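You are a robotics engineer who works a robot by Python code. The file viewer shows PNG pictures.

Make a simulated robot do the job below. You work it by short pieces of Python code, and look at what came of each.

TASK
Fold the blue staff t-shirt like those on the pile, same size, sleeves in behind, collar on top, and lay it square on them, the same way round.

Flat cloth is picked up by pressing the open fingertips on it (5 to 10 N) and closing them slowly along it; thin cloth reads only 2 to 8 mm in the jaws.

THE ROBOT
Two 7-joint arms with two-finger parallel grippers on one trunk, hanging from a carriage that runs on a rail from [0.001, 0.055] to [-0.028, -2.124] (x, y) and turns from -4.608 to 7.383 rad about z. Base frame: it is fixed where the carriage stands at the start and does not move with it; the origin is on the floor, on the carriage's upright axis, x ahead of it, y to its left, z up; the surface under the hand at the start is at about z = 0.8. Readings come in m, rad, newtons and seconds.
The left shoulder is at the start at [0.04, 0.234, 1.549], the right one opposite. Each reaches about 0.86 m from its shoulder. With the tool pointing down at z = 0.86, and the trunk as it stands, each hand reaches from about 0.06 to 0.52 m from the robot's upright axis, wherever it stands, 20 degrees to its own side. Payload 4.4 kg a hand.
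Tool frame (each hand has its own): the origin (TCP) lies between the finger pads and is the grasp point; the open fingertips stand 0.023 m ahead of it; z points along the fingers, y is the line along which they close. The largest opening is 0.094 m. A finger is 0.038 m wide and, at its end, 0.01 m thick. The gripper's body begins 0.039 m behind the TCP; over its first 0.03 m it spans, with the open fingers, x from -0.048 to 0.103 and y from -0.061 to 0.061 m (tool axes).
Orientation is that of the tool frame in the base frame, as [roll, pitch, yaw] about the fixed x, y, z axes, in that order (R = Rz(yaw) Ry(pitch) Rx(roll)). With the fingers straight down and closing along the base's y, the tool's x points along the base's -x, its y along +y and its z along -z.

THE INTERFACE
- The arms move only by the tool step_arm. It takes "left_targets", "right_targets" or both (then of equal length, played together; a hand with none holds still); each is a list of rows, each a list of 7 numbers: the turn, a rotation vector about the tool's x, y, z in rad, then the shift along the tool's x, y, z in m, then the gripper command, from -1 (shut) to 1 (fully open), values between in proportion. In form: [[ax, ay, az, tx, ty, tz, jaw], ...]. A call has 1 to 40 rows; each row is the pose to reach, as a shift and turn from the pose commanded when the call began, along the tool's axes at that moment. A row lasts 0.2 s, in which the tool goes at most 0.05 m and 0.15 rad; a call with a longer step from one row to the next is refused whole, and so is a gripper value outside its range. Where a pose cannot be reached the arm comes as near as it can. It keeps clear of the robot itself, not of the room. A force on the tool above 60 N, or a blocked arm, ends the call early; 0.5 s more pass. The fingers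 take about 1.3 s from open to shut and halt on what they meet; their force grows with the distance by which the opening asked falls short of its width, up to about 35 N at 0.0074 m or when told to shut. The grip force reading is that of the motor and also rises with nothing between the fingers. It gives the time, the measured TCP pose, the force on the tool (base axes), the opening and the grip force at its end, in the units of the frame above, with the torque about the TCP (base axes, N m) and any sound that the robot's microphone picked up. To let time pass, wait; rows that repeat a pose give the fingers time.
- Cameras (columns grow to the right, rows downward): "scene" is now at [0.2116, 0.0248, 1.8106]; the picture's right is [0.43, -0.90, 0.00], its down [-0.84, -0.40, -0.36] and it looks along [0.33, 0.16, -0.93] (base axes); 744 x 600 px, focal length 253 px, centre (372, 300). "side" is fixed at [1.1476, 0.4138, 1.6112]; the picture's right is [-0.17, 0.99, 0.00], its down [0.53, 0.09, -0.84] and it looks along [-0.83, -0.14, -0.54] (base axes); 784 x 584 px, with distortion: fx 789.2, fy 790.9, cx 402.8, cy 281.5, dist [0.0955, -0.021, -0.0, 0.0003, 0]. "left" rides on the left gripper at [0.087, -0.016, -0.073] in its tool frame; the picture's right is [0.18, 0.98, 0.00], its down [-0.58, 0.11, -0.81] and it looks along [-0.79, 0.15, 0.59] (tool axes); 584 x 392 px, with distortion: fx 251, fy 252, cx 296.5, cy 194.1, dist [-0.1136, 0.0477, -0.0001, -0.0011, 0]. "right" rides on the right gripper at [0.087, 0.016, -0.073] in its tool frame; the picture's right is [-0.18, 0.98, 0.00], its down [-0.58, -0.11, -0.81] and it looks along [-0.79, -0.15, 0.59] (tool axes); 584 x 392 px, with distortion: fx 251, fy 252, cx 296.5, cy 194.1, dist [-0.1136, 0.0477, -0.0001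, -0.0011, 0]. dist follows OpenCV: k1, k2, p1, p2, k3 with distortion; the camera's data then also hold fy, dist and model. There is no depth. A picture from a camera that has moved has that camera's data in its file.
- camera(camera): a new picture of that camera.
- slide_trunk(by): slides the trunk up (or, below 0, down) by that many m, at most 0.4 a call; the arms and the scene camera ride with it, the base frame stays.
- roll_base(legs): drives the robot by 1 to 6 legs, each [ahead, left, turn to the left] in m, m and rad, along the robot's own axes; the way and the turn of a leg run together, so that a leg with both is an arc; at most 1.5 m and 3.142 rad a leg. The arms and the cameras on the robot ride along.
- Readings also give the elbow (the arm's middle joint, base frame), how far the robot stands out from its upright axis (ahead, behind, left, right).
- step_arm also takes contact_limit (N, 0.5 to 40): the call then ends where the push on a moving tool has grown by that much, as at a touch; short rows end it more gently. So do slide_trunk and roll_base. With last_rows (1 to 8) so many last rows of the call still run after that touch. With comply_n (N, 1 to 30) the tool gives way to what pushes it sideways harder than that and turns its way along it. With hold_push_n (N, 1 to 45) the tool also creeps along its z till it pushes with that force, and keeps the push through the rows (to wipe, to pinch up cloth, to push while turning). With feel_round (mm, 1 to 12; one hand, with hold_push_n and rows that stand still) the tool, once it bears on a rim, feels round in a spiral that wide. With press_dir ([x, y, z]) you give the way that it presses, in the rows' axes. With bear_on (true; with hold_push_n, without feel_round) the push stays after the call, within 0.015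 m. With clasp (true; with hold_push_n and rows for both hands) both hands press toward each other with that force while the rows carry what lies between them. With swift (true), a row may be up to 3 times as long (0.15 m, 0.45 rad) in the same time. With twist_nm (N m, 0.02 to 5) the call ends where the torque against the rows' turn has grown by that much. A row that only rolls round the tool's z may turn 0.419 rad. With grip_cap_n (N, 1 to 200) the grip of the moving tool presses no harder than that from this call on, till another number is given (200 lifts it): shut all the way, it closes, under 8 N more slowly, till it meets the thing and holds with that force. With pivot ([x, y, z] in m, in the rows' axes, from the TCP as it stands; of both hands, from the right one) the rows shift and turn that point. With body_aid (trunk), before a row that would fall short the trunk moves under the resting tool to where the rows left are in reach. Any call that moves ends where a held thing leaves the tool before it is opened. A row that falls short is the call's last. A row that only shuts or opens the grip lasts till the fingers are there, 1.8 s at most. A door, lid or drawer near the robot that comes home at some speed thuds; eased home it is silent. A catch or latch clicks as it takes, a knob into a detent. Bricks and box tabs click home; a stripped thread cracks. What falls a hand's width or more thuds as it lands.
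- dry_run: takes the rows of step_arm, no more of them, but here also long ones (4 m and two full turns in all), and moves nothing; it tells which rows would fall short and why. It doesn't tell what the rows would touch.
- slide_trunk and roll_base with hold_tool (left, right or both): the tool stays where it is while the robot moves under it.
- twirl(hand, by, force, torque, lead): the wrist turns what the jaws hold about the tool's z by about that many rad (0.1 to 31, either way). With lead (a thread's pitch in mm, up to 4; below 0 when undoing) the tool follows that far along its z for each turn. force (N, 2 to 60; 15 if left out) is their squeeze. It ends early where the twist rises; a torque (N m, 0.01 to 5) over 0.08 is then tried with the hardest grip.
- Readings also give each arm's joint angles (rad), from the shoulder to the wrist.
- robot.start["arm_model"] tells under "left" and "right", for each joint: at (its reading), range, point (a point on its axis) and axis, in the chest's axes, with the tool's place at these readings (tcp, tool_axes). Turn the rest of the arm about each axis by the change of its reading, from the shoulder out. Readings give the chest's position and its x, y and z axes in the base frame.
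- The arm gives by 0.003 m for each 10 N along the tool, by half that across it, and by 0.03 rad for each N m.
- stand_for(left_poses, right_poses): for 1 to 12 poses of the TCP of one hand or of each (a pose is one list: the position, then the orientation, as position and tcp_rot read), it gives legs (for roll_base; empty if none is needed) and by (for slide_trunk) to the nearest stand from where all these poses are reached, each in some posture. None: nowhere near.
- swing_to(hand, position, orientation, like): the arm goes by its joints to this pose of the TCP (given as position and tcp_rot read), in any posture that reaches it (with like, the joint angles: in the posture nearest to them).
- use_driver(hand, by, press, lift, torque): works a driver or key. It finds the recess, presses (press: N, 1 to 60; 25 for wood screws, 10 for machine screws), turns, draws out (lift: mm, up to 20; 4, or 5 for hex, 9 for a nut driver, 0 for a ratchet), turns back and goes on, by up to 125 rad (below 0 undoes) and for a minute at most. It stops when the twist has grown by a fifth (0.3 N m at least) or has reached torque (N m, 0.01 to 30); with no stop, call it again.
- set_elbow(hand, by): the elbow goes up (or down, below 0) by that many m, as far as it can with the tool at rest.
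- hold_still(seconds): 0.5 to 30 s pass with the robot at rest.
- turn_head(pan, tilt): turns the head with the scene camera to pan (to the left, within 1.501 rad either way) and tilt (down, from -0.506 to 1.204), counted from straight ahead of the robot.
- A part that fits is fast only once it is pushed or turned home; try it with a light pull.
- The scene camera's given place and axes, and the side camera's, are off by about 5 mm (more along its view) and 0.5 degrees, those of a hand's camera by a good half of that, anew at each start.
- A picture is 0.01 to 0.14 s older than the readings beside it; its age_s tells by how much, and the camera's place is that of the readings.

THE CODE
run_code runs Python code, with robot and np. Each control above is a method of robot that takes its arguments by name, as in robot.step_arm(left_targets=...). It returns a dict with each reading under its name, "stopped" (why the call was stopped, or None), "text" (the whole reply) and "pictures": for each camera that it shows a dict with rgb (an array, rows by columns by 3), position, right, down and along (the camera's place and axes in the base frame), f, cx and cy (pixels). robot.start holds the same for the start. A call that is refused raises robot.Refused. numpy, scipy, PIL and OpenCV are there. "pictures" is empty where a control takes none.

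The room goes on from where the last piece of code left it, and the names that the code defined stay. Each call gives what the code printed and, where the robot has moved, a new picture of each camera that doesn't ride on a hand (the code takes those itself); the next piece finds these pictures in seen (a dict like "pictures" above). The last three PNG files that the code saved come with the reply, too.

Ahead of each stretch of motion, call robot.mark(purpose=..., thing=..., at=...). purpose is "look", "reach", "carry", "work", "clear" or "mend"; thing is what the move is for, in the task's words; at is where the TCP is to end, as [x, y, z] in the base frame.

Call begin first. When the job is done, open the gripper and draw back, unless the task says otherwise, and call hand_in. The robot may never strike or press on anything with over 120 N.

Request:
begin()

```text
The code runs in /workdir/runs/start0.
clock: 0.0
left_position: [0.3808, 0.4896, 1.0969]
left_tcp_rot: [-3.14, -0.002, 3.14]
left_ft_force: [0.0, 0.0, 0.0]
left_ft_torque: [0.0, 0.0, 0.0]
left_opening: 0.0941
left_finger_force: 0.0
left_joint angles: [-0.061, 0.761, 0.0, 1.679, 0.761, -1.59, 0.073]
left_elbow: [0.054, 0.493, 1.276]
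right_position: [0.4423, 0.0741, 1.0385]
right_tcp_rot: [3.142, 0.0, 3.142]
right_ft_force: [0.0, 0.0, 0.0]
right_ft_torque: [0.0, 0.0, 0.0]
right_opening: 0.0941
right_finger_force: 0.0
right_joint angles: [0.555, -0.054, -1.058, 1.192, 0.452, -1.536, 0.977]
right_elbow: [0.249, -0.187, 1.24]
trunk travel left (down, up): [-0.686, 0.084]
robot x, y, heading: [-0.0006, -0.0017, 0.001]
stands out: [0.5, 0.09, 0.57, 0.3]
chest position: [0.0, 0.0, 1.5487]
chest axes: [[1.0, 0.0, 0.0], [0.0, 1.0, 0.0], [0.0, 0.0, 1.0]]
head pan, tilt: [0.449, 1.201]
at 0 s; pictures: scene, side
```

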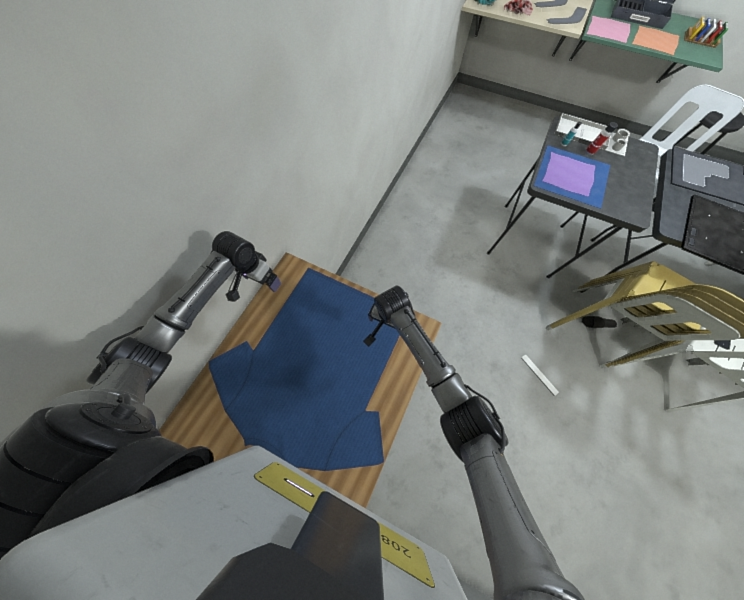

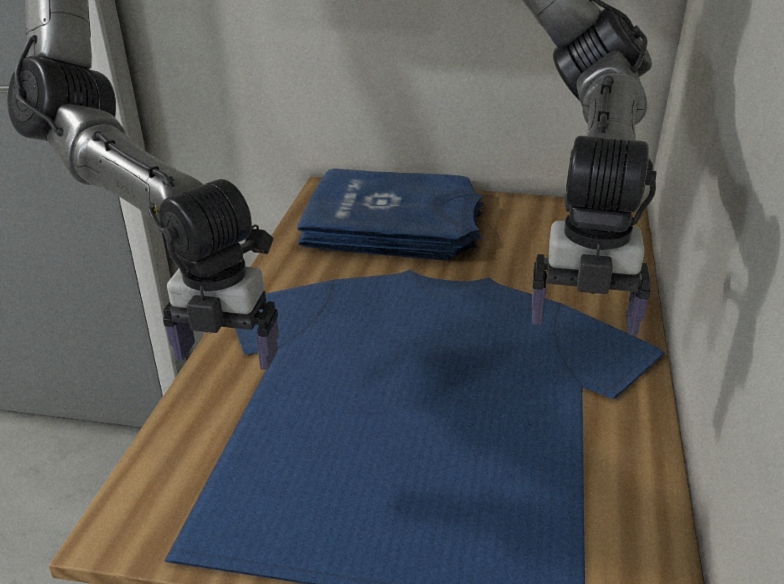

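```python
import numpy as np, cv2, json
from PIL import Image
print(robot.start.keys())
for k,v in robot.start.items():
    if k not in('pictures','text'): print(k, v)
for k,p in robot.start['pictures'].items():
    print(k,{a:b for a,b in p.items() if a!='rgb'})
P=robot.start['pictures']
Image.fromarray(P['side']['rgb']).resize((1568,1168),Image.LANCZOS).save('side0.png')
Image.fromarray(P['side']['rgb'][150:290,270:520]).resize((1500,840),Image.LANCZOS).save('pile0.png')
Image.fromarray(P['scene']['rgb'][220:520,140:460]).resize((1280,1200),Image.LANCZOS).save('scene0.png')
```

```text
dict_keys(['stopped', 'text', 'clock', 'left_position', 'left_tcp_rot', 'left_ft_force', 'left_ft_torque', 'left_opening', 'left_finger_force', 'left_joint angles', 'left_elbow', 'right_position', 'right_tcp_rot', 'right_ft_force', 'right_ft_torque', 'right_opening', 'right_finger_force', 'right_joint angles', 'right_elbow', 'trunk travel left (down, up)', 'robot x, y, heading', 'stands out', 'chest position', 'chest axes', 'head pan, tilt', 'pictures', 'arm_model'])
stopped None
clock 0.0
left_position [0.3808, 0.4896, 1.0969]
left_tcp_rot [-3.14, -0.002, 3.14]
left_ft_force [0.0, 0.0, 0.0]
left_ft_torque [0.0, 0.0, 0.0]
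left_opening 0.0941
left_finger_force 0.0
left_joint angles [-0.061, 0.761, 0.0, 1.679, 0.761, -1.59, 0.073]
left_elbow [0.054, 0.493, 1.276]
right_position [0.4423, 0.0741, 1.0385]
right_tcp_rot [3.142, 0.0, 3.142]
right_ft_force [0.0, 0.0, 0.0]
right_ft_torque [0.0, 0.0, 0.0]
right_opening 0.0941
right_finger_force 0.0
right_joint angles [0.555, -0.054, -1.058, 1.192, 0.452, -1.536, 0.977]
right_elbow [0.249, -0.187, 1.24]
trunk travel left (down, up) [-0.686, 0.084]
robot x, y, heading [-0.0006, -0.0017, 0.001]
stands out [0.5, 0.09, 0.57, 0.3]
chest position [0.0, 0.0, 1.5487]
chest axes [[1.0, 0.0, 0.0], [0.0, 1.0, 0.0], [0.0, 0.0, 1.0]]
head pan, tilt [0.449, 1.201]
arm_model {'left': {'at': [-0.06178, 0.76061, 0.00052, 1.67936, 0.76061, -1.5893, 0.07278], 'range': [[-1.15192, 2.96706], [-0.40143, 2.56563], [-2.56563, 2.56563], [0.03491, 2.51327], [-2.86234, 2.86234], [-2.00713, 2.00713], [-3.00197, 3.00197]], 'point': [[0.04, 0.1614, 0.0], [0.04, 0.2344, 0.0], [0.035, 0.3118, -0.0812], [0.0544, 0.4925, -0.2727], [0.1603, 0.5062, -0.2936], [0.381, 0.4898, -0.2897], [0.3809, 0.4897, -0.3447]], 'axis': [[0.0, -1.0, 0.0], [0.9981, 0.0, -0.0618], [0.0448, -0.6894, 0.723], [-0.042, -0.7244, -0.6881], [-0.9971, 0.0742, -0.0173], [-0.0743, -0.9972, 0.0016], [0.0013, 0.0015, 1.0]], 'slides': [False, False, False, False, False, False, False], 'tcp': [0.3808, 0.4896, -0.4517], 'tool_axes': [[-1.0, 0.0016, 0.0013], [0.0016, 1.0, -0.0015], [-0.0013, -0.0015, -1.0]]}, 'right': {'at': [0.55536, -0.05411, -1.05715, 1.19206, 0.45204, -1.53519, 0.97669], 'range': [[-1.15192, 2.96706], [-0.40143, 2.56563], [-2.56563, 2.56563], [0.03491, 2.51327], [-2.86234, 2.86234], [-2.00713, 2.00713], [-3.00197, 3.00197]], 'point': [[0.04, -0.1614, 0.0], [0.04, -0.2343, 0.0], [0.0992, -0.2283, -0.0953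], [0.2495, -0.1869, -0.3084], [0.3185, -0.1091, -0.3402], [0.4423, 0.0742, -0.3481], [0.4423, 0.0742, -0.4031]], 'axis': [[0.0, -1.0, 0.0], [-0.8497, 0.0, -0.5273], [0.5265, 0.0541, -0.8484], [0.7541, -0.4906, 0.4367], [0.5595, 0.8281, -0.0357], [0.8286, -0.5598, 0.0002], [0.0001, -0.0002, -1.0]], 'slides': [False, False, False, False, False, False, False], 'tcp': [0.4423, 0.0741, -0.5101], 'tool_axes': [[-1.0, 0.0, -0.0001], [0.0, 1.0, -0.0002], [0.0001, -0.0002, -1.0]]}}
scene {'position': array([0.2116, 0.0248, 1.8106]), 'right': array([ 0.4338, -0.901 ,  0.    ]), 'down': array([-0.8398, -0.4043, -0.3624]), 'along': array([ 0.3265,  0.1572, -0.932 ]), 'f': 252.7, 'cx': 372.0, 'cy': 300.0, 'age_s': 0.022}
right {'position': array([0.3542, 0.091 , 1.1103]), 'right': array([ 1.832e-01,  9.831e-01, -7.000e-04]), 'down': array([ 0.5813, -0.1077,  0.8065]), 'along': array([ 0.7928, -0.1481, -0.5913]), 'f': 251.0, 'cx': 296.5, 'cy': 194.1, 'fy': 252.0, 'dist': array([-1.136e-01,  4.770e-02, -1.000e-04, -1.100e-03,  0.000e+00]), 'model': 'radial', 'age_s': 0.021}
left {'position': array([0.2939, 0.4735, 1.1704]), 'right': array([-0.1832,  0.9831, -0.002 ]), 'down': array([0.5826, 0.1101, 0.8054]), 'along': array([ 0.792 ,  0.1464, -0.5928]), 'f': 251.0, 'cx': 296.5, 'cy': 194.1, 'fy': 252.0, 'dist': array([-1.136e-01,  4.770e-02, -1.000e-04, -1.100e-03,  0.000e+00]), 'model': 'radial', 'age_s': 0.035}
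side {'position': array([1.1476, 0.4138, 1.6112]), 'right': array([-0.1702,  0.9854,  0.    ]), 'down': array([ 0.534 ,  0.0922, -0.8404]), 'along': array([-0.8282, -0.143 , -0.5419]), 'f': 789.2, 'cx': 402.8, 'cy': 281.5, 'fy': 790.9, 'dist': array([ 0.0955, -0.021 , -0.    ,  0.0003,  0.    ]), 'model': 'radial', 'age_s': 0.04}
at 0 s; pictures: side0.png, pile0.png, scene0.png
```

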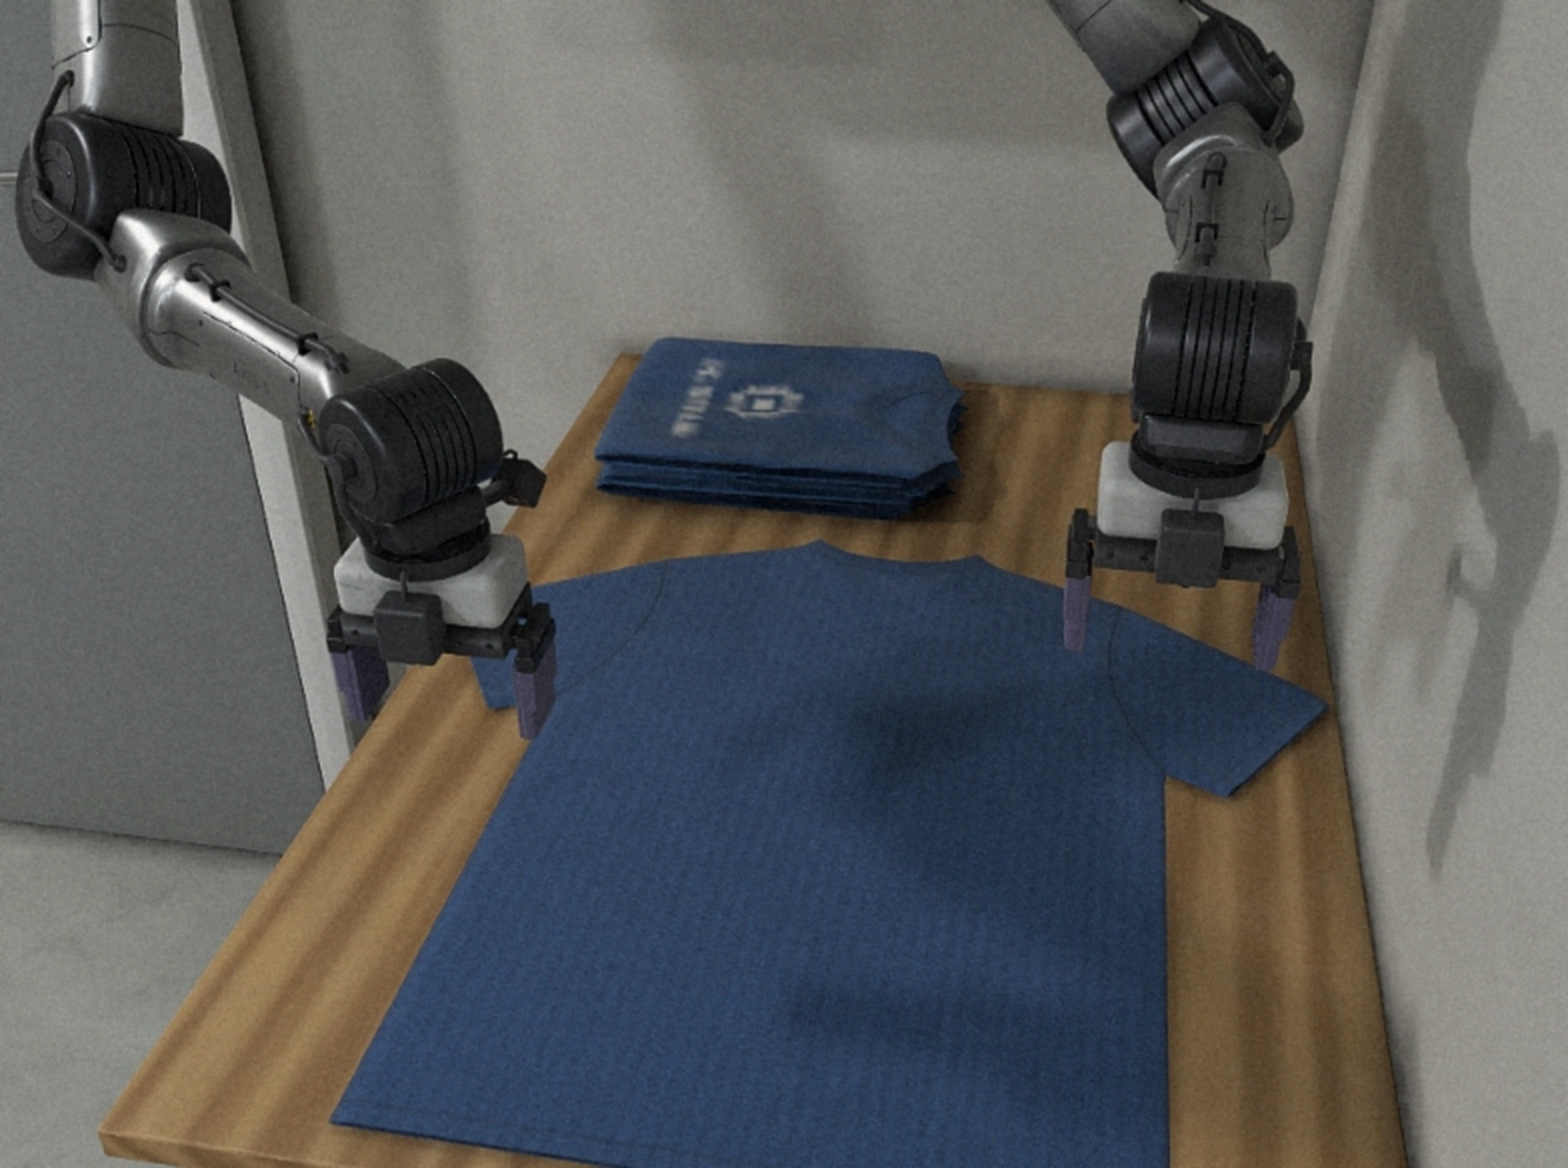

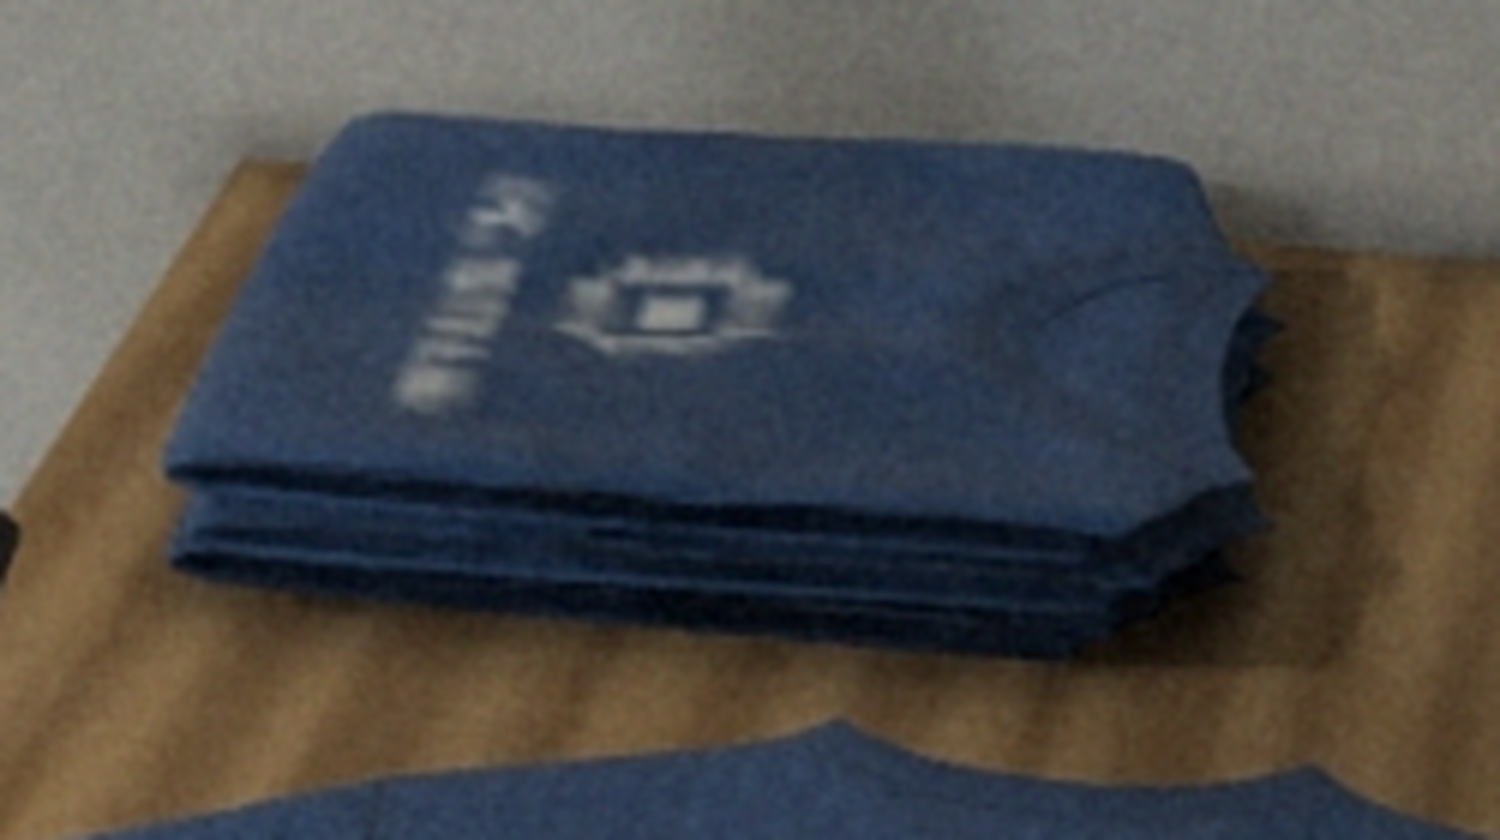

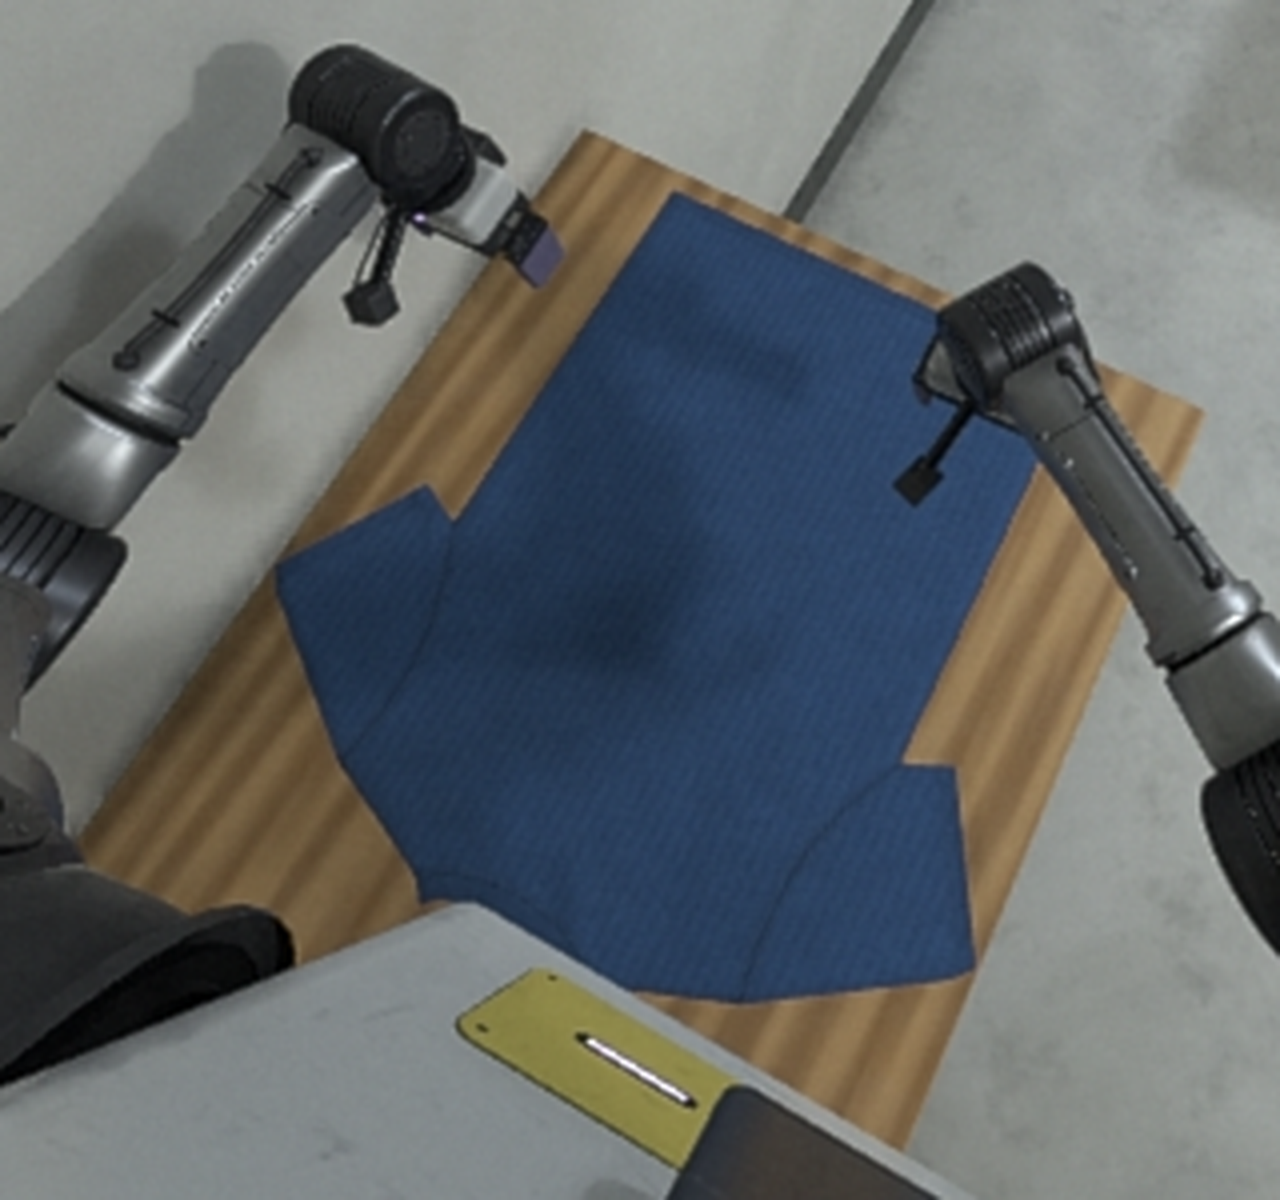

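```python
from scipy.spatial.transform import Rotation as Rot
def Kd(p):
    K=np.array([[p['f'],0,p['cx']],[0,p.get('fy',p['f']),p['cy']],[0,0,1.]])
    return K,np.array(p.get('dist',np.zeros(5)),float)
def Rc(p):
    M=np.array([p['right'],p['down'],p['along']],float)
    U,_,V=np.linalg.svd(M); return U@V
def ray(p,uv):
    K,d=Kd(p)
    n=cv2.undistortPoints(np.array(uv,float).reshape(-1,1,2),K,d).reshape(-1,2)
    r=np.c_[n,np.ones(len(n))]@Rc(p)
    return r/np.linalg.norm(r,axis=1,keepdims=True)
def onz(p,uv,z):
    r=ray(p,uv); o=np.array(p['position']); t=(z-o[2])/r[:,2]
    return o+r*t[:,None]
def proj(p,X):
    K,d=Kd(p); X=np.array(X,float).reshape(-1,3)
    c=(X-np.array(p['position']))@Rc(p).T
    n=c[:,:2]/np.maximum(c[:,2:],1e-3)
    x,y=n[:,0],n[:,1]; r2=x*x+y*y
    k=1+d[0]*r2+d[1]*r2**2+d[4]*r2**3
    xd=x*k+2*d[2]*x*y+d[3]*(r2+2*x*x); yd=y*k+d[2]*(r2+2*y*y)+2*d[3]*x*y
    uv=np.c_[xd*K[0,0]+K[0,2],yd*K[1,1]+K[1,2]]
    uv[(c[:,2]<0.01)|(r2>6)]=-1e4
    return uv
def tri(ps,uvs):
    A=np.zeros((3,3));b=np.zeros(3);rs=[]
    for p,uv in zip(ps,uvs):
        r=ray(p,uv)[0];M=np.eye(3)-np.outer(r,r);A+=M;b+=M@np.array(p['position']);rs.append(M)
    X=np.linalg.solve(A,b)
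    return X,[np.linalg.norm(M@(X-np.array(p['position']))) for M,p in zip(rs,ps)]
def topview(p,z,xr=(-0.6,0.7),yr=(-0.2,0.7),res=0.001,grid=True,gain=1.3):
    xs=np.arange(xr[1],xr[0],-res); ys=np.arange(yr[1],yr[0],-res)
    X,Y=np.meshgrid(xs,ys,indexing='ij')
    uv=proj(p,np.c_[X.ravel(),Y.ravel(),np.full(X.size,z)]).astype(np.float32)
    im=cv2.remap(p['rgb'],uv[:,0].reshape(X.shape),uv[:,1].reshape(X.shape),cv2.INTER_CUBIC)
    im=np.clip(im.astype(float)*gain,0,255).astype(np.uint8)
    if grid:
        o=im.copy()
        for x in np.arange(np.ceil(xr[0]*10)/10,xr[1]+1e-6,0.1):
            r=int(round((xr[1]-x)/res)); cv2.line(o,(0,r),(im.shape[1],r),(255,255,0),1); cv2.putText(im,'%.1f'%x,(2,r-3),0,0.5,(255,255,0),1);cv2.putText(o,'%.1f'%x,(2,r-3),0,0.5,(255,255,0),1)
        for y in np.arange(np.ceil(yr[0]*10)/10,yr[1]+1e-6,0.1):
            c=int(round((yr[1]-y)/res)); cv2.line(o,(c,0),(c,im.shape[0]),(255,255,0),1); cv2.putText(im,'%.1f'%y,(c+2,14),0,0.5,(255,255,0),1);cv2.putText(o,'%.1f'%y,(c+2,14),0,0.5,(255,255,0),1)
        im=cv2.addWeighted(im,0.65,o,0.35,0)
    return im
def save(im,n): Image.fromarray(im).save(n)
sc=lambda u,v:((u+.5)/4-.5+140,(v+.5)/4-.5+220)
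sd=lambda u,v:((u+.5)/2-.5,(v+.5)/2-.5)
for n,a,b in [('Lsleeve top',(277,570),(1328,707)),('Lsleeve bot',(427,485),(1230,796)),('Larmpit',(454,521),(1166,776)),('table corner',(1204,410),(101,1131)),('Lcollar',(420,900),(980,555)),('Rshoulder',(742,1001),(665,561))]:
    print(n,tri([P['scene'],P['side']],[sc(*a),sd(*b)]))
save(np.hstack([topview(P['scene'],0.8),topview(P['side'],0.8)]),'top.png')
save(np.vstack([P['left']['rgb'],P['right']['rgb']]),'hands.png')
```

```text
Lsleeve top (array([0.05312164, 0.65820587, 0.80186607]), [np.float64(0.001494071192136886), np.float64(0.0014940711921371467)])
Lsleeve bot (array([0.18592715, 0.57305481, 0.80724816]), [np.float64(0.0014509619767498697), np.float64(0.0014509619767500163)])
Larmpit (array([0.168115  , 0.52730281, 0.80552379]), [np.float64(0.0004418632895406936), np.float64(0.00044186328954077316)])
table corner (array([ 0.599362  , -0.10493117,  0.80504443]), [np.float64(0.0016928369199636106), np.float64(0.0016928369199634215)])
Lcollar (array([-0.11616628,  0.35999791,  0.81096655]), [np.float64(0.0018247893062431496), np.float64(0.001824789306243144)])
Rshoulder (array([-0.06001171,  0.07012824,  0.8088253 ]), [np.float64(0.0005886664127633592), np.float64(0.0005886664127634137)])
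at 0 s; pictures: top.png, hands.png
```

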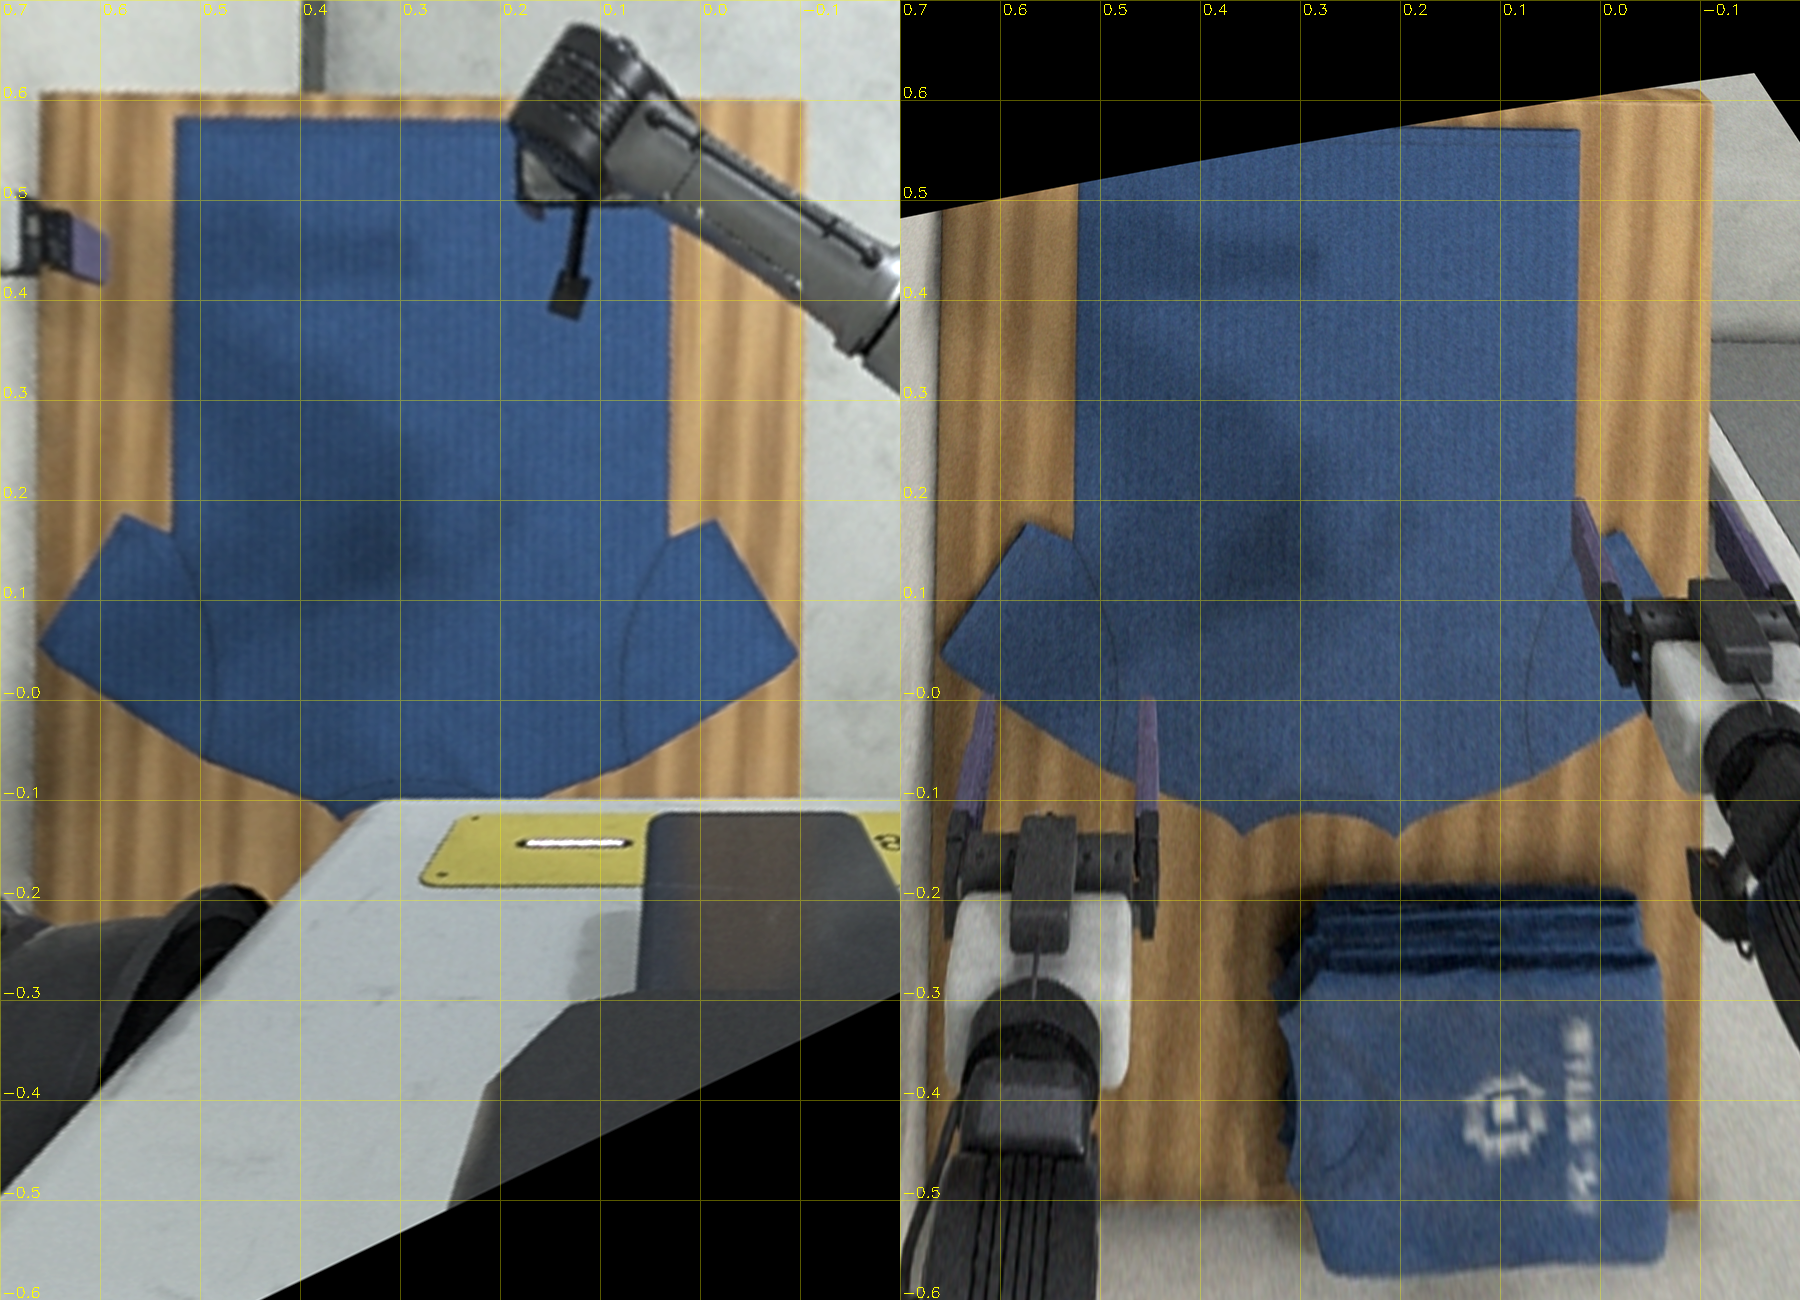

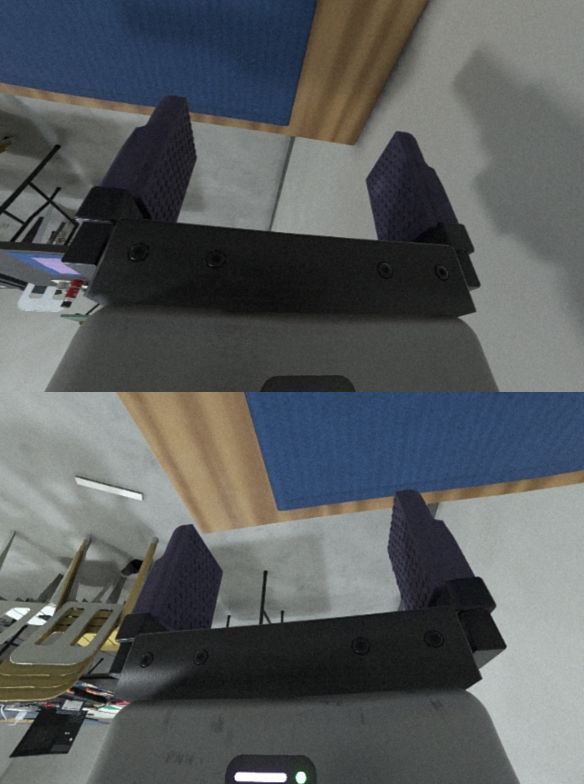

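```python
AM=robot.start['arm_model']
def fk(side,q,allpts=False):
    m=AM[side]; R=np.eye(3); t=np.zeros(3); pts=[];axs=[]
    for i in range(7):
        p=R@np.array(m['point'][i])+t; a=R@np.array(m['axis'][i]); a/=np.linalg.norm(a)
        pts.append(p);axs.append(a)
        Ri=Rot.from_rotvec(a*(q[i]-m['at'][i])).as_matrix()
        R=Ri@R; t=Ri@(t-p)+p
    T=R@np.array(m['tcp'])+t; Rt=R@np.array(m['tool_axes']).T
    return (T,Rt,np.array(pts),np.array(axs)) if allpts else (T,Rt)
for s in('left','right'):
    T,Rt,pts,axs=fk(s,np.zeros(7),True); print(s,T.round(3),Rt.round(2),pts.round(3),axs.round(2),sep='\n')
pc=lambda u,v:((u+.5)/6-.5+270,(v+.5)/6-.5+150)
print('bottom',onz(P['side'],[pc(180,578),pc(1070,660),pc(1245,578)],0.803).round(3))
for z in(0.845,0.855):
    print(z,onz(P['side'],[pc(165,468),pc(1125,537),pc(1255,478),pc(1272,272),pc(1190,165),pc(360,115),pc(1220,375)],z).round(3))
print('table far',onz(P['side'],[pc(245,160),pc(1490,262)],0.803).round(3))
r=robot.dry_run(left_targets=[[0,0,0,0.1,0,0.2,1]])
print(r)
save(np.hstack([topview(P['side'],0.852,xr=(-0.55,-0.1),yr=(-0.15,0.45),res=0.0005)]),'piletop.png')
```

```text
left
[ 0.04   0.234 -0.862]
[[-1. -0. -0.]
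 [-0.  1. -0.]
 [ 0. -0. -1.]]
[[ 0.04   0.161  0.   ]
 [ 0.04   0.234  0.   ]
 [ 0.04   0.234 -0.112]
 [ 0.071  0.234 -0.374]
 [ 0.04   0.234 -0.479]
 [ 0.04   0.234 -0.7  ]
 [ 0.04   0.234 -0.755]]
[[ 0. -1.  0.]
 [ 1.  0. -0.]
 [ 0. -0.  1.]
 [ 0. -1. -0.]
 [ 0. -0.  1.]
 [ 0. -1.  0.]
 [ 0.  0.  1.]]
right
[ 0.04  -0.234 -0.862]
[[-1. -0.  0.]
 [-0.  1. -0.]
 [-0. -0. -1.]]
[[ 0.04  -0.161  0.   ]
 [ 0.04  -0.234  0.   ]
 [ 0.04  -0.234 -0.112]
 [ 0.071 -0.234 -0.375]
 [ 0.04  -0.234 -0.479]
 [ 0.04  -0.234 -0.7  ]
 [ 0.04  -0.234 -0.755]]
[[ 0. -1.  0.]
 [-1.  0. -0.]
 [ 0.  0. -1.]
 [ 0. -1. -0.]
 [ 0. -0. -1.]
 [ 0. -1.  0.]
 [ 0. -0. -1.]]
bottom [[-0.183 -0.028  0.803]
 [-0.181  0.275  0.803]
 [-0.244  0.326  0.803]]
0.845 [[-0.183 -0.03   0.845]
 [-0.192  0.29   0.845]
 [-0.238  0.328  0.845]
 [-0.39   0.32   0.845]
 [-0.474  0.282  0.845]
 [-0.464 -0.035  0.845]
 [-0.309  0.31   0.845]]
0.855 [[-0.166 -0.025  0.855]
 [-0.174  0.292  0.855]
 [-0.22   0.329  0.855]
 [-0.37   0.321  0.855]
 [-0.453  0.284  0.855]
 [-0.443 -0.029  0.855]
 [-0.29   0.311  0.855]]
table far [[-0.503 -0.094  0.803]
 [-0.497  0.396  0.803]]
{'stopped': None, 'text': 'every row is in reach', 'every row is in reach': '', 'pictures': {}}
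at 0 s; pictures: scene, side, piletop.png
```

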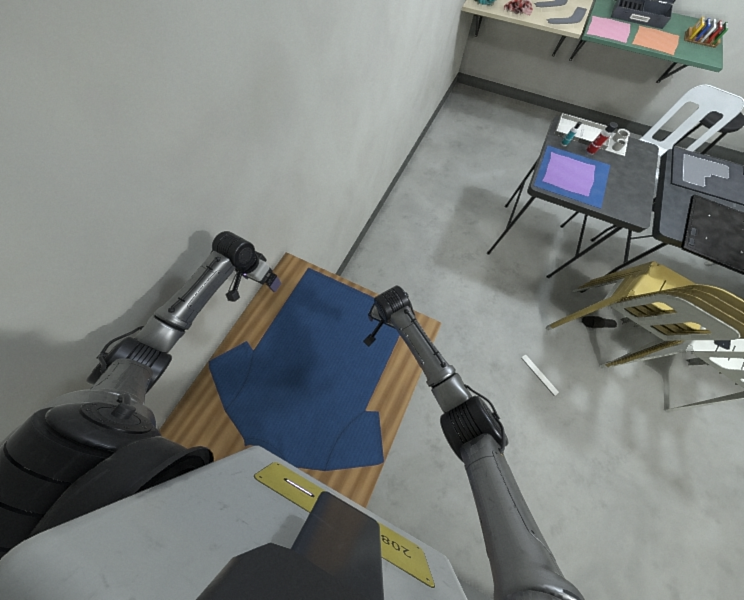

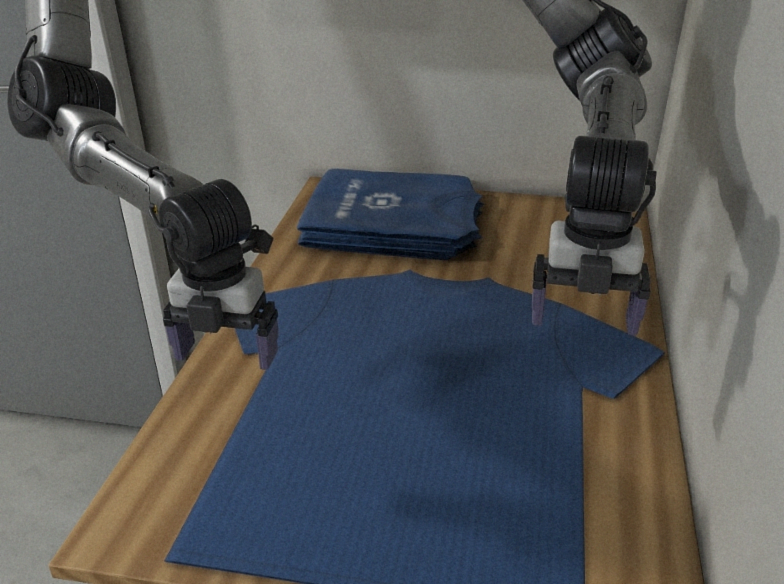

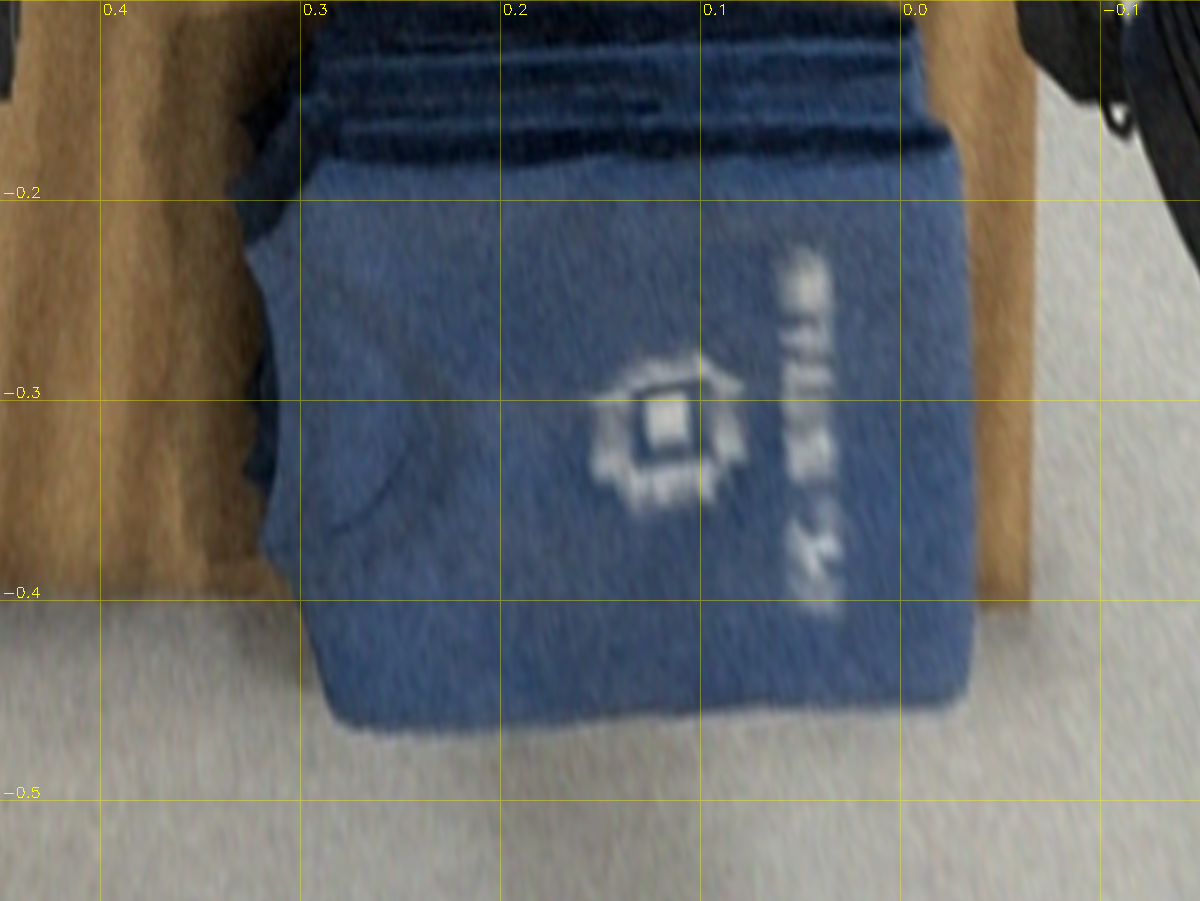

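```python
def Rdown(camdeg,tilt=0,tiltdir=0):
    # tool down, its x (camera side) toward azimuth camdeg; then the fingers are leaned by tilt toward azimuth tiltdir
    a=np.radians(camdeg); x=np.array([np.cos(a),np.sin(a),0]); z=np.array([0,0,-1.]); y=np.cross(z,x)
    R=np.c_[x,y,z]
    d=np.radians(tiltdir); ax=np.cross(z,[np.cos(d),np.sin(d),0])
    return Rot.from_rotvec(ax*np.radians(tilt)).as_matrix()@R
def pose(p,R): return list(map(float,p))+list(map(float,Rot.from_matrix(R).as_euler('xyz')))
def sf(L,R):
    r=robot.stand_for(left_poses=L,right_poses=R); return r['text']
for t in(0,30,45):
    L=[pose([0.07,-0.05,0.823],Rdown(-90)),pose([0.07,0.137,0.99],Rdown(-90,t/2,-90)),pose([0.07,0.33,0.835],Rdown(-90,t,-90))]
    R=[pose([0.54,0.04,0.823],Rdown(-90)),pose([0.54,0.137,0.91],Rdown(-90,t/2,-90)),pose([0.54,0.235,0.835],Rdown(-90,t,-90))]
    print('near',t,sf(L,R))
L=[pose([0.07,0.6,0.823],Rdown(-90)),pose([0.07,0.417,0.99],Rdown(-90,15,90)),pose([0.07,0.23,0.835],Rdown(-90,30,90))]
R=[pose([0.54,0.51,0.823],Rdown(-90)),pose([0.54,0.417,0.91],Rdown(-90,15,90)),pose([0.54,0.32,0.835],Rdown(-90,30,90))]
print('far',sf(L,R))
L=[pose([-0.07,0.39,0.823],Rdown(180)),pose([0.23,0.39,1.05],Rdown(180)),pose([0.55,0.39,0.835],Rdown(180))]
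R=[pose([-0.07,0.165,0.823],Rdown(180)),pose([0.23,0.165,1.05],Rdown(180)),pose([0.55,0.165,0.835],Rdown(180))]
print('half',sf(L,R))
L=[pose([-0.43,0,1.21],Rdown(0)),pose([-0.43,0.28,0.885],Rdown(0))]
R=[pose([-0.2,0,1.21],Rdown(0)),pose([-0.2,0.28,0.885],Rdown(0))]
print('pile',sf(L,R))
# how high can the hand go below the chest?
p0=np.array(robot.start['left_position']);R0=Rot.from_euler('xyz',robot.start['left_tcp_rot']).as_matrix()
for x,y in[(0.0,0.0),(0.12,0.0),(0.2,0.0),(-0.07,0.1)]:
    rows=[]
    for z in [0.9,0.95,1.0,1.05,1.1,1.15,1.2]:
        rows.append([0,0,0]+list(R0.T@(np.array([x,y,z])-p0))+[1])
    print(x,y,robot.dry_run(left_targets=rows)['text'])
```

```text
near 0 legs: [[0.0007, 0.0522, 0.0], [0.0, 0.0, 1.047]]
by: -0.2
near 30 legs: [[0.0, 0.0, 1.047]]
by: -0.2
near 45 legs: [[-0.0012, -0.088, 0.0], [0.0, 0.0, 1.571]]
by: -0.3
far legs: [[0.0, 0.0, 1.571]]
by: -0.5
half legs: None
by: None
pile legs: [[-0.002, -0.15, 0.0], [0.0, 0.0, 1.571]]
by: -0.4
0.0 0.0 left hand would fall short: row 7 (row 7: the arm would meet the robot's body; short by 0.013 m and 0.0 rad; the last pose is in reach with the trunk moved by 0.05 m; with body_aid the robot looks for a place from which the rows are in reach)
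0.12 0.0 every row is in reach
0.2 0.0 every row is in reach
-0.07 0.1 left hand would fall short: row 7 (row 7: joint 4 at its end (1 is at the shoulder); short by 0.033 m and 0.0 rad; the last pose is in reach with the trunk moved by 0.05 m; with body_aid the robot looks for a place from which the rows are in reach)
at 0 s; pictures: scene, side
```

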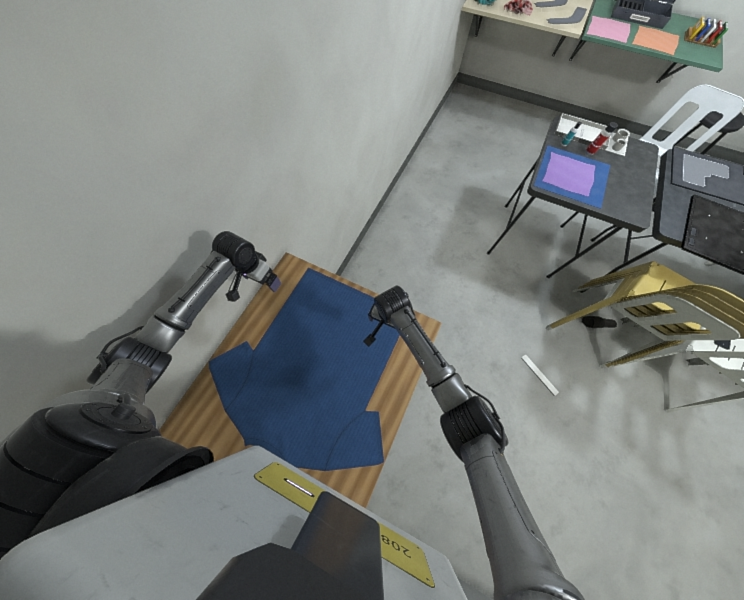

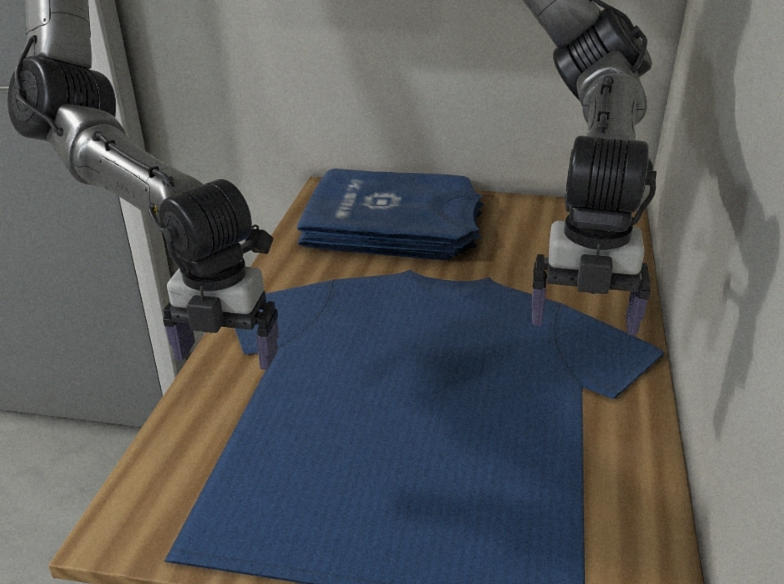

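```python
from scipy.optimize import least_squares
LIM=np.array(AM['left']['range'])
def Rz(a): return Rot.from_euler('z',a).as_matrix()
def ik(side,p,R,q0,stand,w=0.02,marg=0.03):
    y0,h,cz=stand; Rb=Rz(np.radians(h)); o=np.array([0.0133*(y0-0.0),y0,cz])
    pl=Rb.T@(np.array(p)-o); Rl=Rb.T@R
    q=np.clip(np.array(q0,float),LIM[:,0]+marg,LIM[:,1]-marg)
    for it in range(60):
        T,Rt,pts,axs=fk(side,q,True)
        e=np.r_[pl-T,0.3*Rot.from_matrix(Rl@Rt.T).as_rotvec()]
        if np.linalg.norm(e)<2e-4: break
        J=np.vstack([np.cross(axs,T-pts).T,0.3*axs.T])
        free=np.ones(7,bool)
        for k in range(3):
            Jf=J*free; dq=Jf.T@np.linalg.solve(Jf@Jf.T+1e-4*np.eye(6),e)
            bad=((q<=LIM[:,0]+marg+1e-6)&(dq<0))|((q>=LIM[:,1]-marg-1e-6)&(dq>0))
            if not bad.any(): break
            free&=~bad
        dq*=min(1,0.3/np.abs(dq).max())
        q=np.clip(q+dq,LIM[:,0]+marg,LIM[:,1]-marg)
    T,Rt,pts,axs=fk(side,q,True)
    return q,np.linalg.norm(e),Rb@pts[3]+o,pts[5]
def chk(side,path,stand,q0=None,v=True):
    q=q0 if q0 is not None else [0,0.6,-0.3,1.6,0.5,-1.4,0]
    out=[]
    for p,R in path:
        q,e,el,w=ik(side,p,R,q,stand); out.append(e)
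        if v: print(side[0],np.round(p,2),'e%.3f'%e,'q',q.round(2),'elb',el.round(2),'wr(chest)',w.round(2))
    return max(out)
near=lambda t:([([0.07,-0.05,0.823],Rdown(-90)),([0.07,0.0,0.93],Rdown(-90,t/4,-90)),([0.07,0.137,0.98],Rdown(-90,t/2,-90)),([0.07,0.34,0.835],Rdown(-90,t,-90))],
 [([0.54,0.04,0.823],Rdown(-90)),([0.54,0.137,0.91],Rdown(-90,t/2,-90)),([0.54,0.245,0.835],Rdown(-90,t,-90))])
far=lambda t:([([0.08,0.6,0.823],Rdown(-90)),([0.08,0.417,0.98],Rdown(-90,t/2,90)),([0.08,0.22,0.835],Rdown(-90,t,90))],
 [([0.54,0.51,0.823],Rdown(-90)),([0.54,0.417,0.91],Rdown(-90,t/2,90)),([0.54,0.31,0.835],Rdown(-90,t,90))])
for st in[(-0.08,72,1.32),(-0.12,75,1.30)]:
    print(st); L,R=near(35); chk('left',L,st);chk('right',R,st)
for st in[(0.05,75,1.32),(0.05,78,1.28)]:
    print(st); L,R=far(30); chk('left',L,st);chk('right',R,st)
```

```text
(-0.08, 72, 1.32)
l [ 0.07 -0.05  0.82] e0.000 q [-0.65 -0.07 -0.91  1.96 -0.54 -1.57  1.1 ] elb [-0.23 -0.18  1.01] wr(chest) [ 0.05 -0.06 -0.33]
l [0.07 0.   0.93] e0.000 q [-0.63 -0.24 -0.85  2.24 -0.52 -1.98  0.82] elb [-0.17 -0.19  1.02] wr(chest) [ 0.12 -0.04 -0.23]
l [0.07 0.14 0.98] e0.085 q [-0.46 -0.37 -0.53  2.23 -0.4  -1.98  0.55] elb [-0.11 -0.14  1.  ] wr(chest) [ 0.22  0.02 -0.23]
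l [0.07 0.34 0.84] e0.040 q [ 0.38 -0.37  0.17  1.1  -0.2  -1.98  0.37] elb [-0.04  0.14  1.01] wr(chest) [ 0.52  0.08 -0.38]
r [0.54 0.04 0.82] e0.000 q [-0.41  0.88 -0.02  1.83  0.8  -1.32 -0.1 ] elb [ 0.49 -0.27  1.09] wr(chest) [ 0.28 -0.48 -0.33]
r [0.54 0.14 0.91] e0.000 q [ 0.14  0.87 -0.29  1.75  0.87 -1.9   0.01] elb [ 0.52 -0.14  1.08] wr(chest) [ 0.42 -0.43 -0.26]
r [0.54 0.24 0.84] e0.000 q [ 0.63  0.54 -0.68  0.96  0.69 -1.94 -0.17] elb [0.47 0.03 1.07] wr(chest) [ 0.56 -0.39 -0.35]
(-0.12, 75, 1.3)
l [ 0.07 -0.05  0.82] e0.000 q [-0.55 -0.06 -0.92  2.02 -0.47 -1.69  1.03] elb [-0.22 -0.21  0.97] wr(chest) [ 0.09 -0.05 -0.31]
l [0.07 0.   0.93] e0.008 q [-0.65 -0.37 -0.76  2.26 -0.63 -1.98  0.58] elb [-0.12 -0.24  1.01] wr(chest) [ 0.15 -0.03 -0.21]
l [0.07 0.14 0.98] e0.109 q [-0.35 -0.37 -0.51  2.18 -0.37 -1.98  0.53] elb [-0.1  -0.15  0.97] wr(chest) [ 0.25  0.01 -0.23]
l [0.07 0.34 0.84] e0.034 q [ 0.56 -0.37  0.22  0.88 -0.22 -1.98  0.37] elb [-0.04  0.15  1.02] wr(chest) [ 0.57  0.07 -0.36]
r [0.54 0.04 0.82] e0.000 q [-0.38  0.88  0.01  1.84  0.82 -1.38 -0.06] elb [ 0.5  -0.27  1.07] wr(chest) [ 0.29 -0.48 -0.31]
r [0.54 0.14 0.91] e0.000 q [ 0.19  0.87 -0.28  1.72  0.9  -1.94  0.04] elb [ 0.53 -0.14  1.06] wr(chest) [ 0.44 -0.44 -0.24]
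r [0.54 0.24 0.84] e0.000 q [ 0.7   0.56 -0.72  0.9   0.75 -1.94 -0.16] elb [0.47 0.03 1.06] wr(chest) [ 0.58 -0.4  -0.33]
(0.05, 75, 1.32)
l [0.08 0.6  0.82] e0.000 q [ 0.53 -0.08 -0.43  1.07  0.15 -1.58  0.68] elb [-0.12  0.34  1.01] wr(chest) [ 0.55  0.07 -0.33]
l [0.08 0.42 0.98] e0.000 q [ 0.01 -0.32 -0.49  2.06 -0.5  -1.97  0.49] elb [-0.08  0.14  0.97] wr(chest) [ 0.33  0.01 -0.18]
l [0.08 0.22 0.84] e0.000 q [-0.52 -0.09 -0.85  1.92 -0.89 -1.34  1.04] elb [-0.2  -0.03  0.99] wr(chest) [ 0.11 -0.05 -0.34]
r [0.54 0.51 0.82] e0.000 q [ 0.63  0.44 -0.39  0.88  0.58 -1.42 -0.27] elb [0.44 0.21 1.06] wr(chest) [ 0.58 -0.4  -0.33]
r [0.54 0.42 0.91] e0.000 q [ 0.2   0.68 -0.15  1.64  0.73 -1.47 -0.11] elb [0.49 0.05 1.04] wr(chest) [ 0.45 -0.44 -0.25]
r [0.54 0.31 0.84] e0.000 q [-0.28  0.68  0.07  1.74  0.81 -0.95 -0.25] elb [ 0.45 -0.08  1.03] wr(chest) [ 0.31 -0.47 -0.34]
(0.05, 78, 1.28)
l [0.08 0.6  0.82] e0.000 q [ 0.56 -0.11 -0.47  1.13  0.16 -1.68  0.68] elb [-0.12  0.34  0.98] wr(chest) [ 0.55  0.04 -0.29]
l [0.08 0.42 0.98] e0.019 q [ 0.02 -0.37 -0.53  2.09 -0.54 -1.98  0.43] elb [-0.07  0.14  0.94] wr(chest) [ 0.33 -0.01 -0.16]
l [0.08 0.22 0.84] e0.000 q [-0.52 -0.1  -0.92  2.02 -0.89 -1.43  0.95] elb [-0.19 -0.04  0.95] wr(chest) [ 0.1  -0.06 -0.3 ]
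r [0.54 0.51 0.82] e0.000 q [ 0.55  0.54 -0.33  1.09  0.62 -1.55 -0.2 ] elb [0.46 0.2  1.02] wr(chest) [ 0.56 -0.43 -0.29]
r [0.54 0.42 0.91] e0.000 q [ 0.14  0.75 -0.05  1.75  0.79 -1.54 -0.05] elb [0.5  0.05 1.01] wr(chest) [ 0.43 -0.46 -0.21]
r [0.54 0.31 0.84] e0.000 q [-0.39  0.7   0.21  1.87  0.83 -1.03 -0.21] elb [ 0.46 -0.09  1.01] wr(chest) [ 0.29 -0.49 -0.3 ]
at 0 s; pictures: none, as the robot has not moved
```

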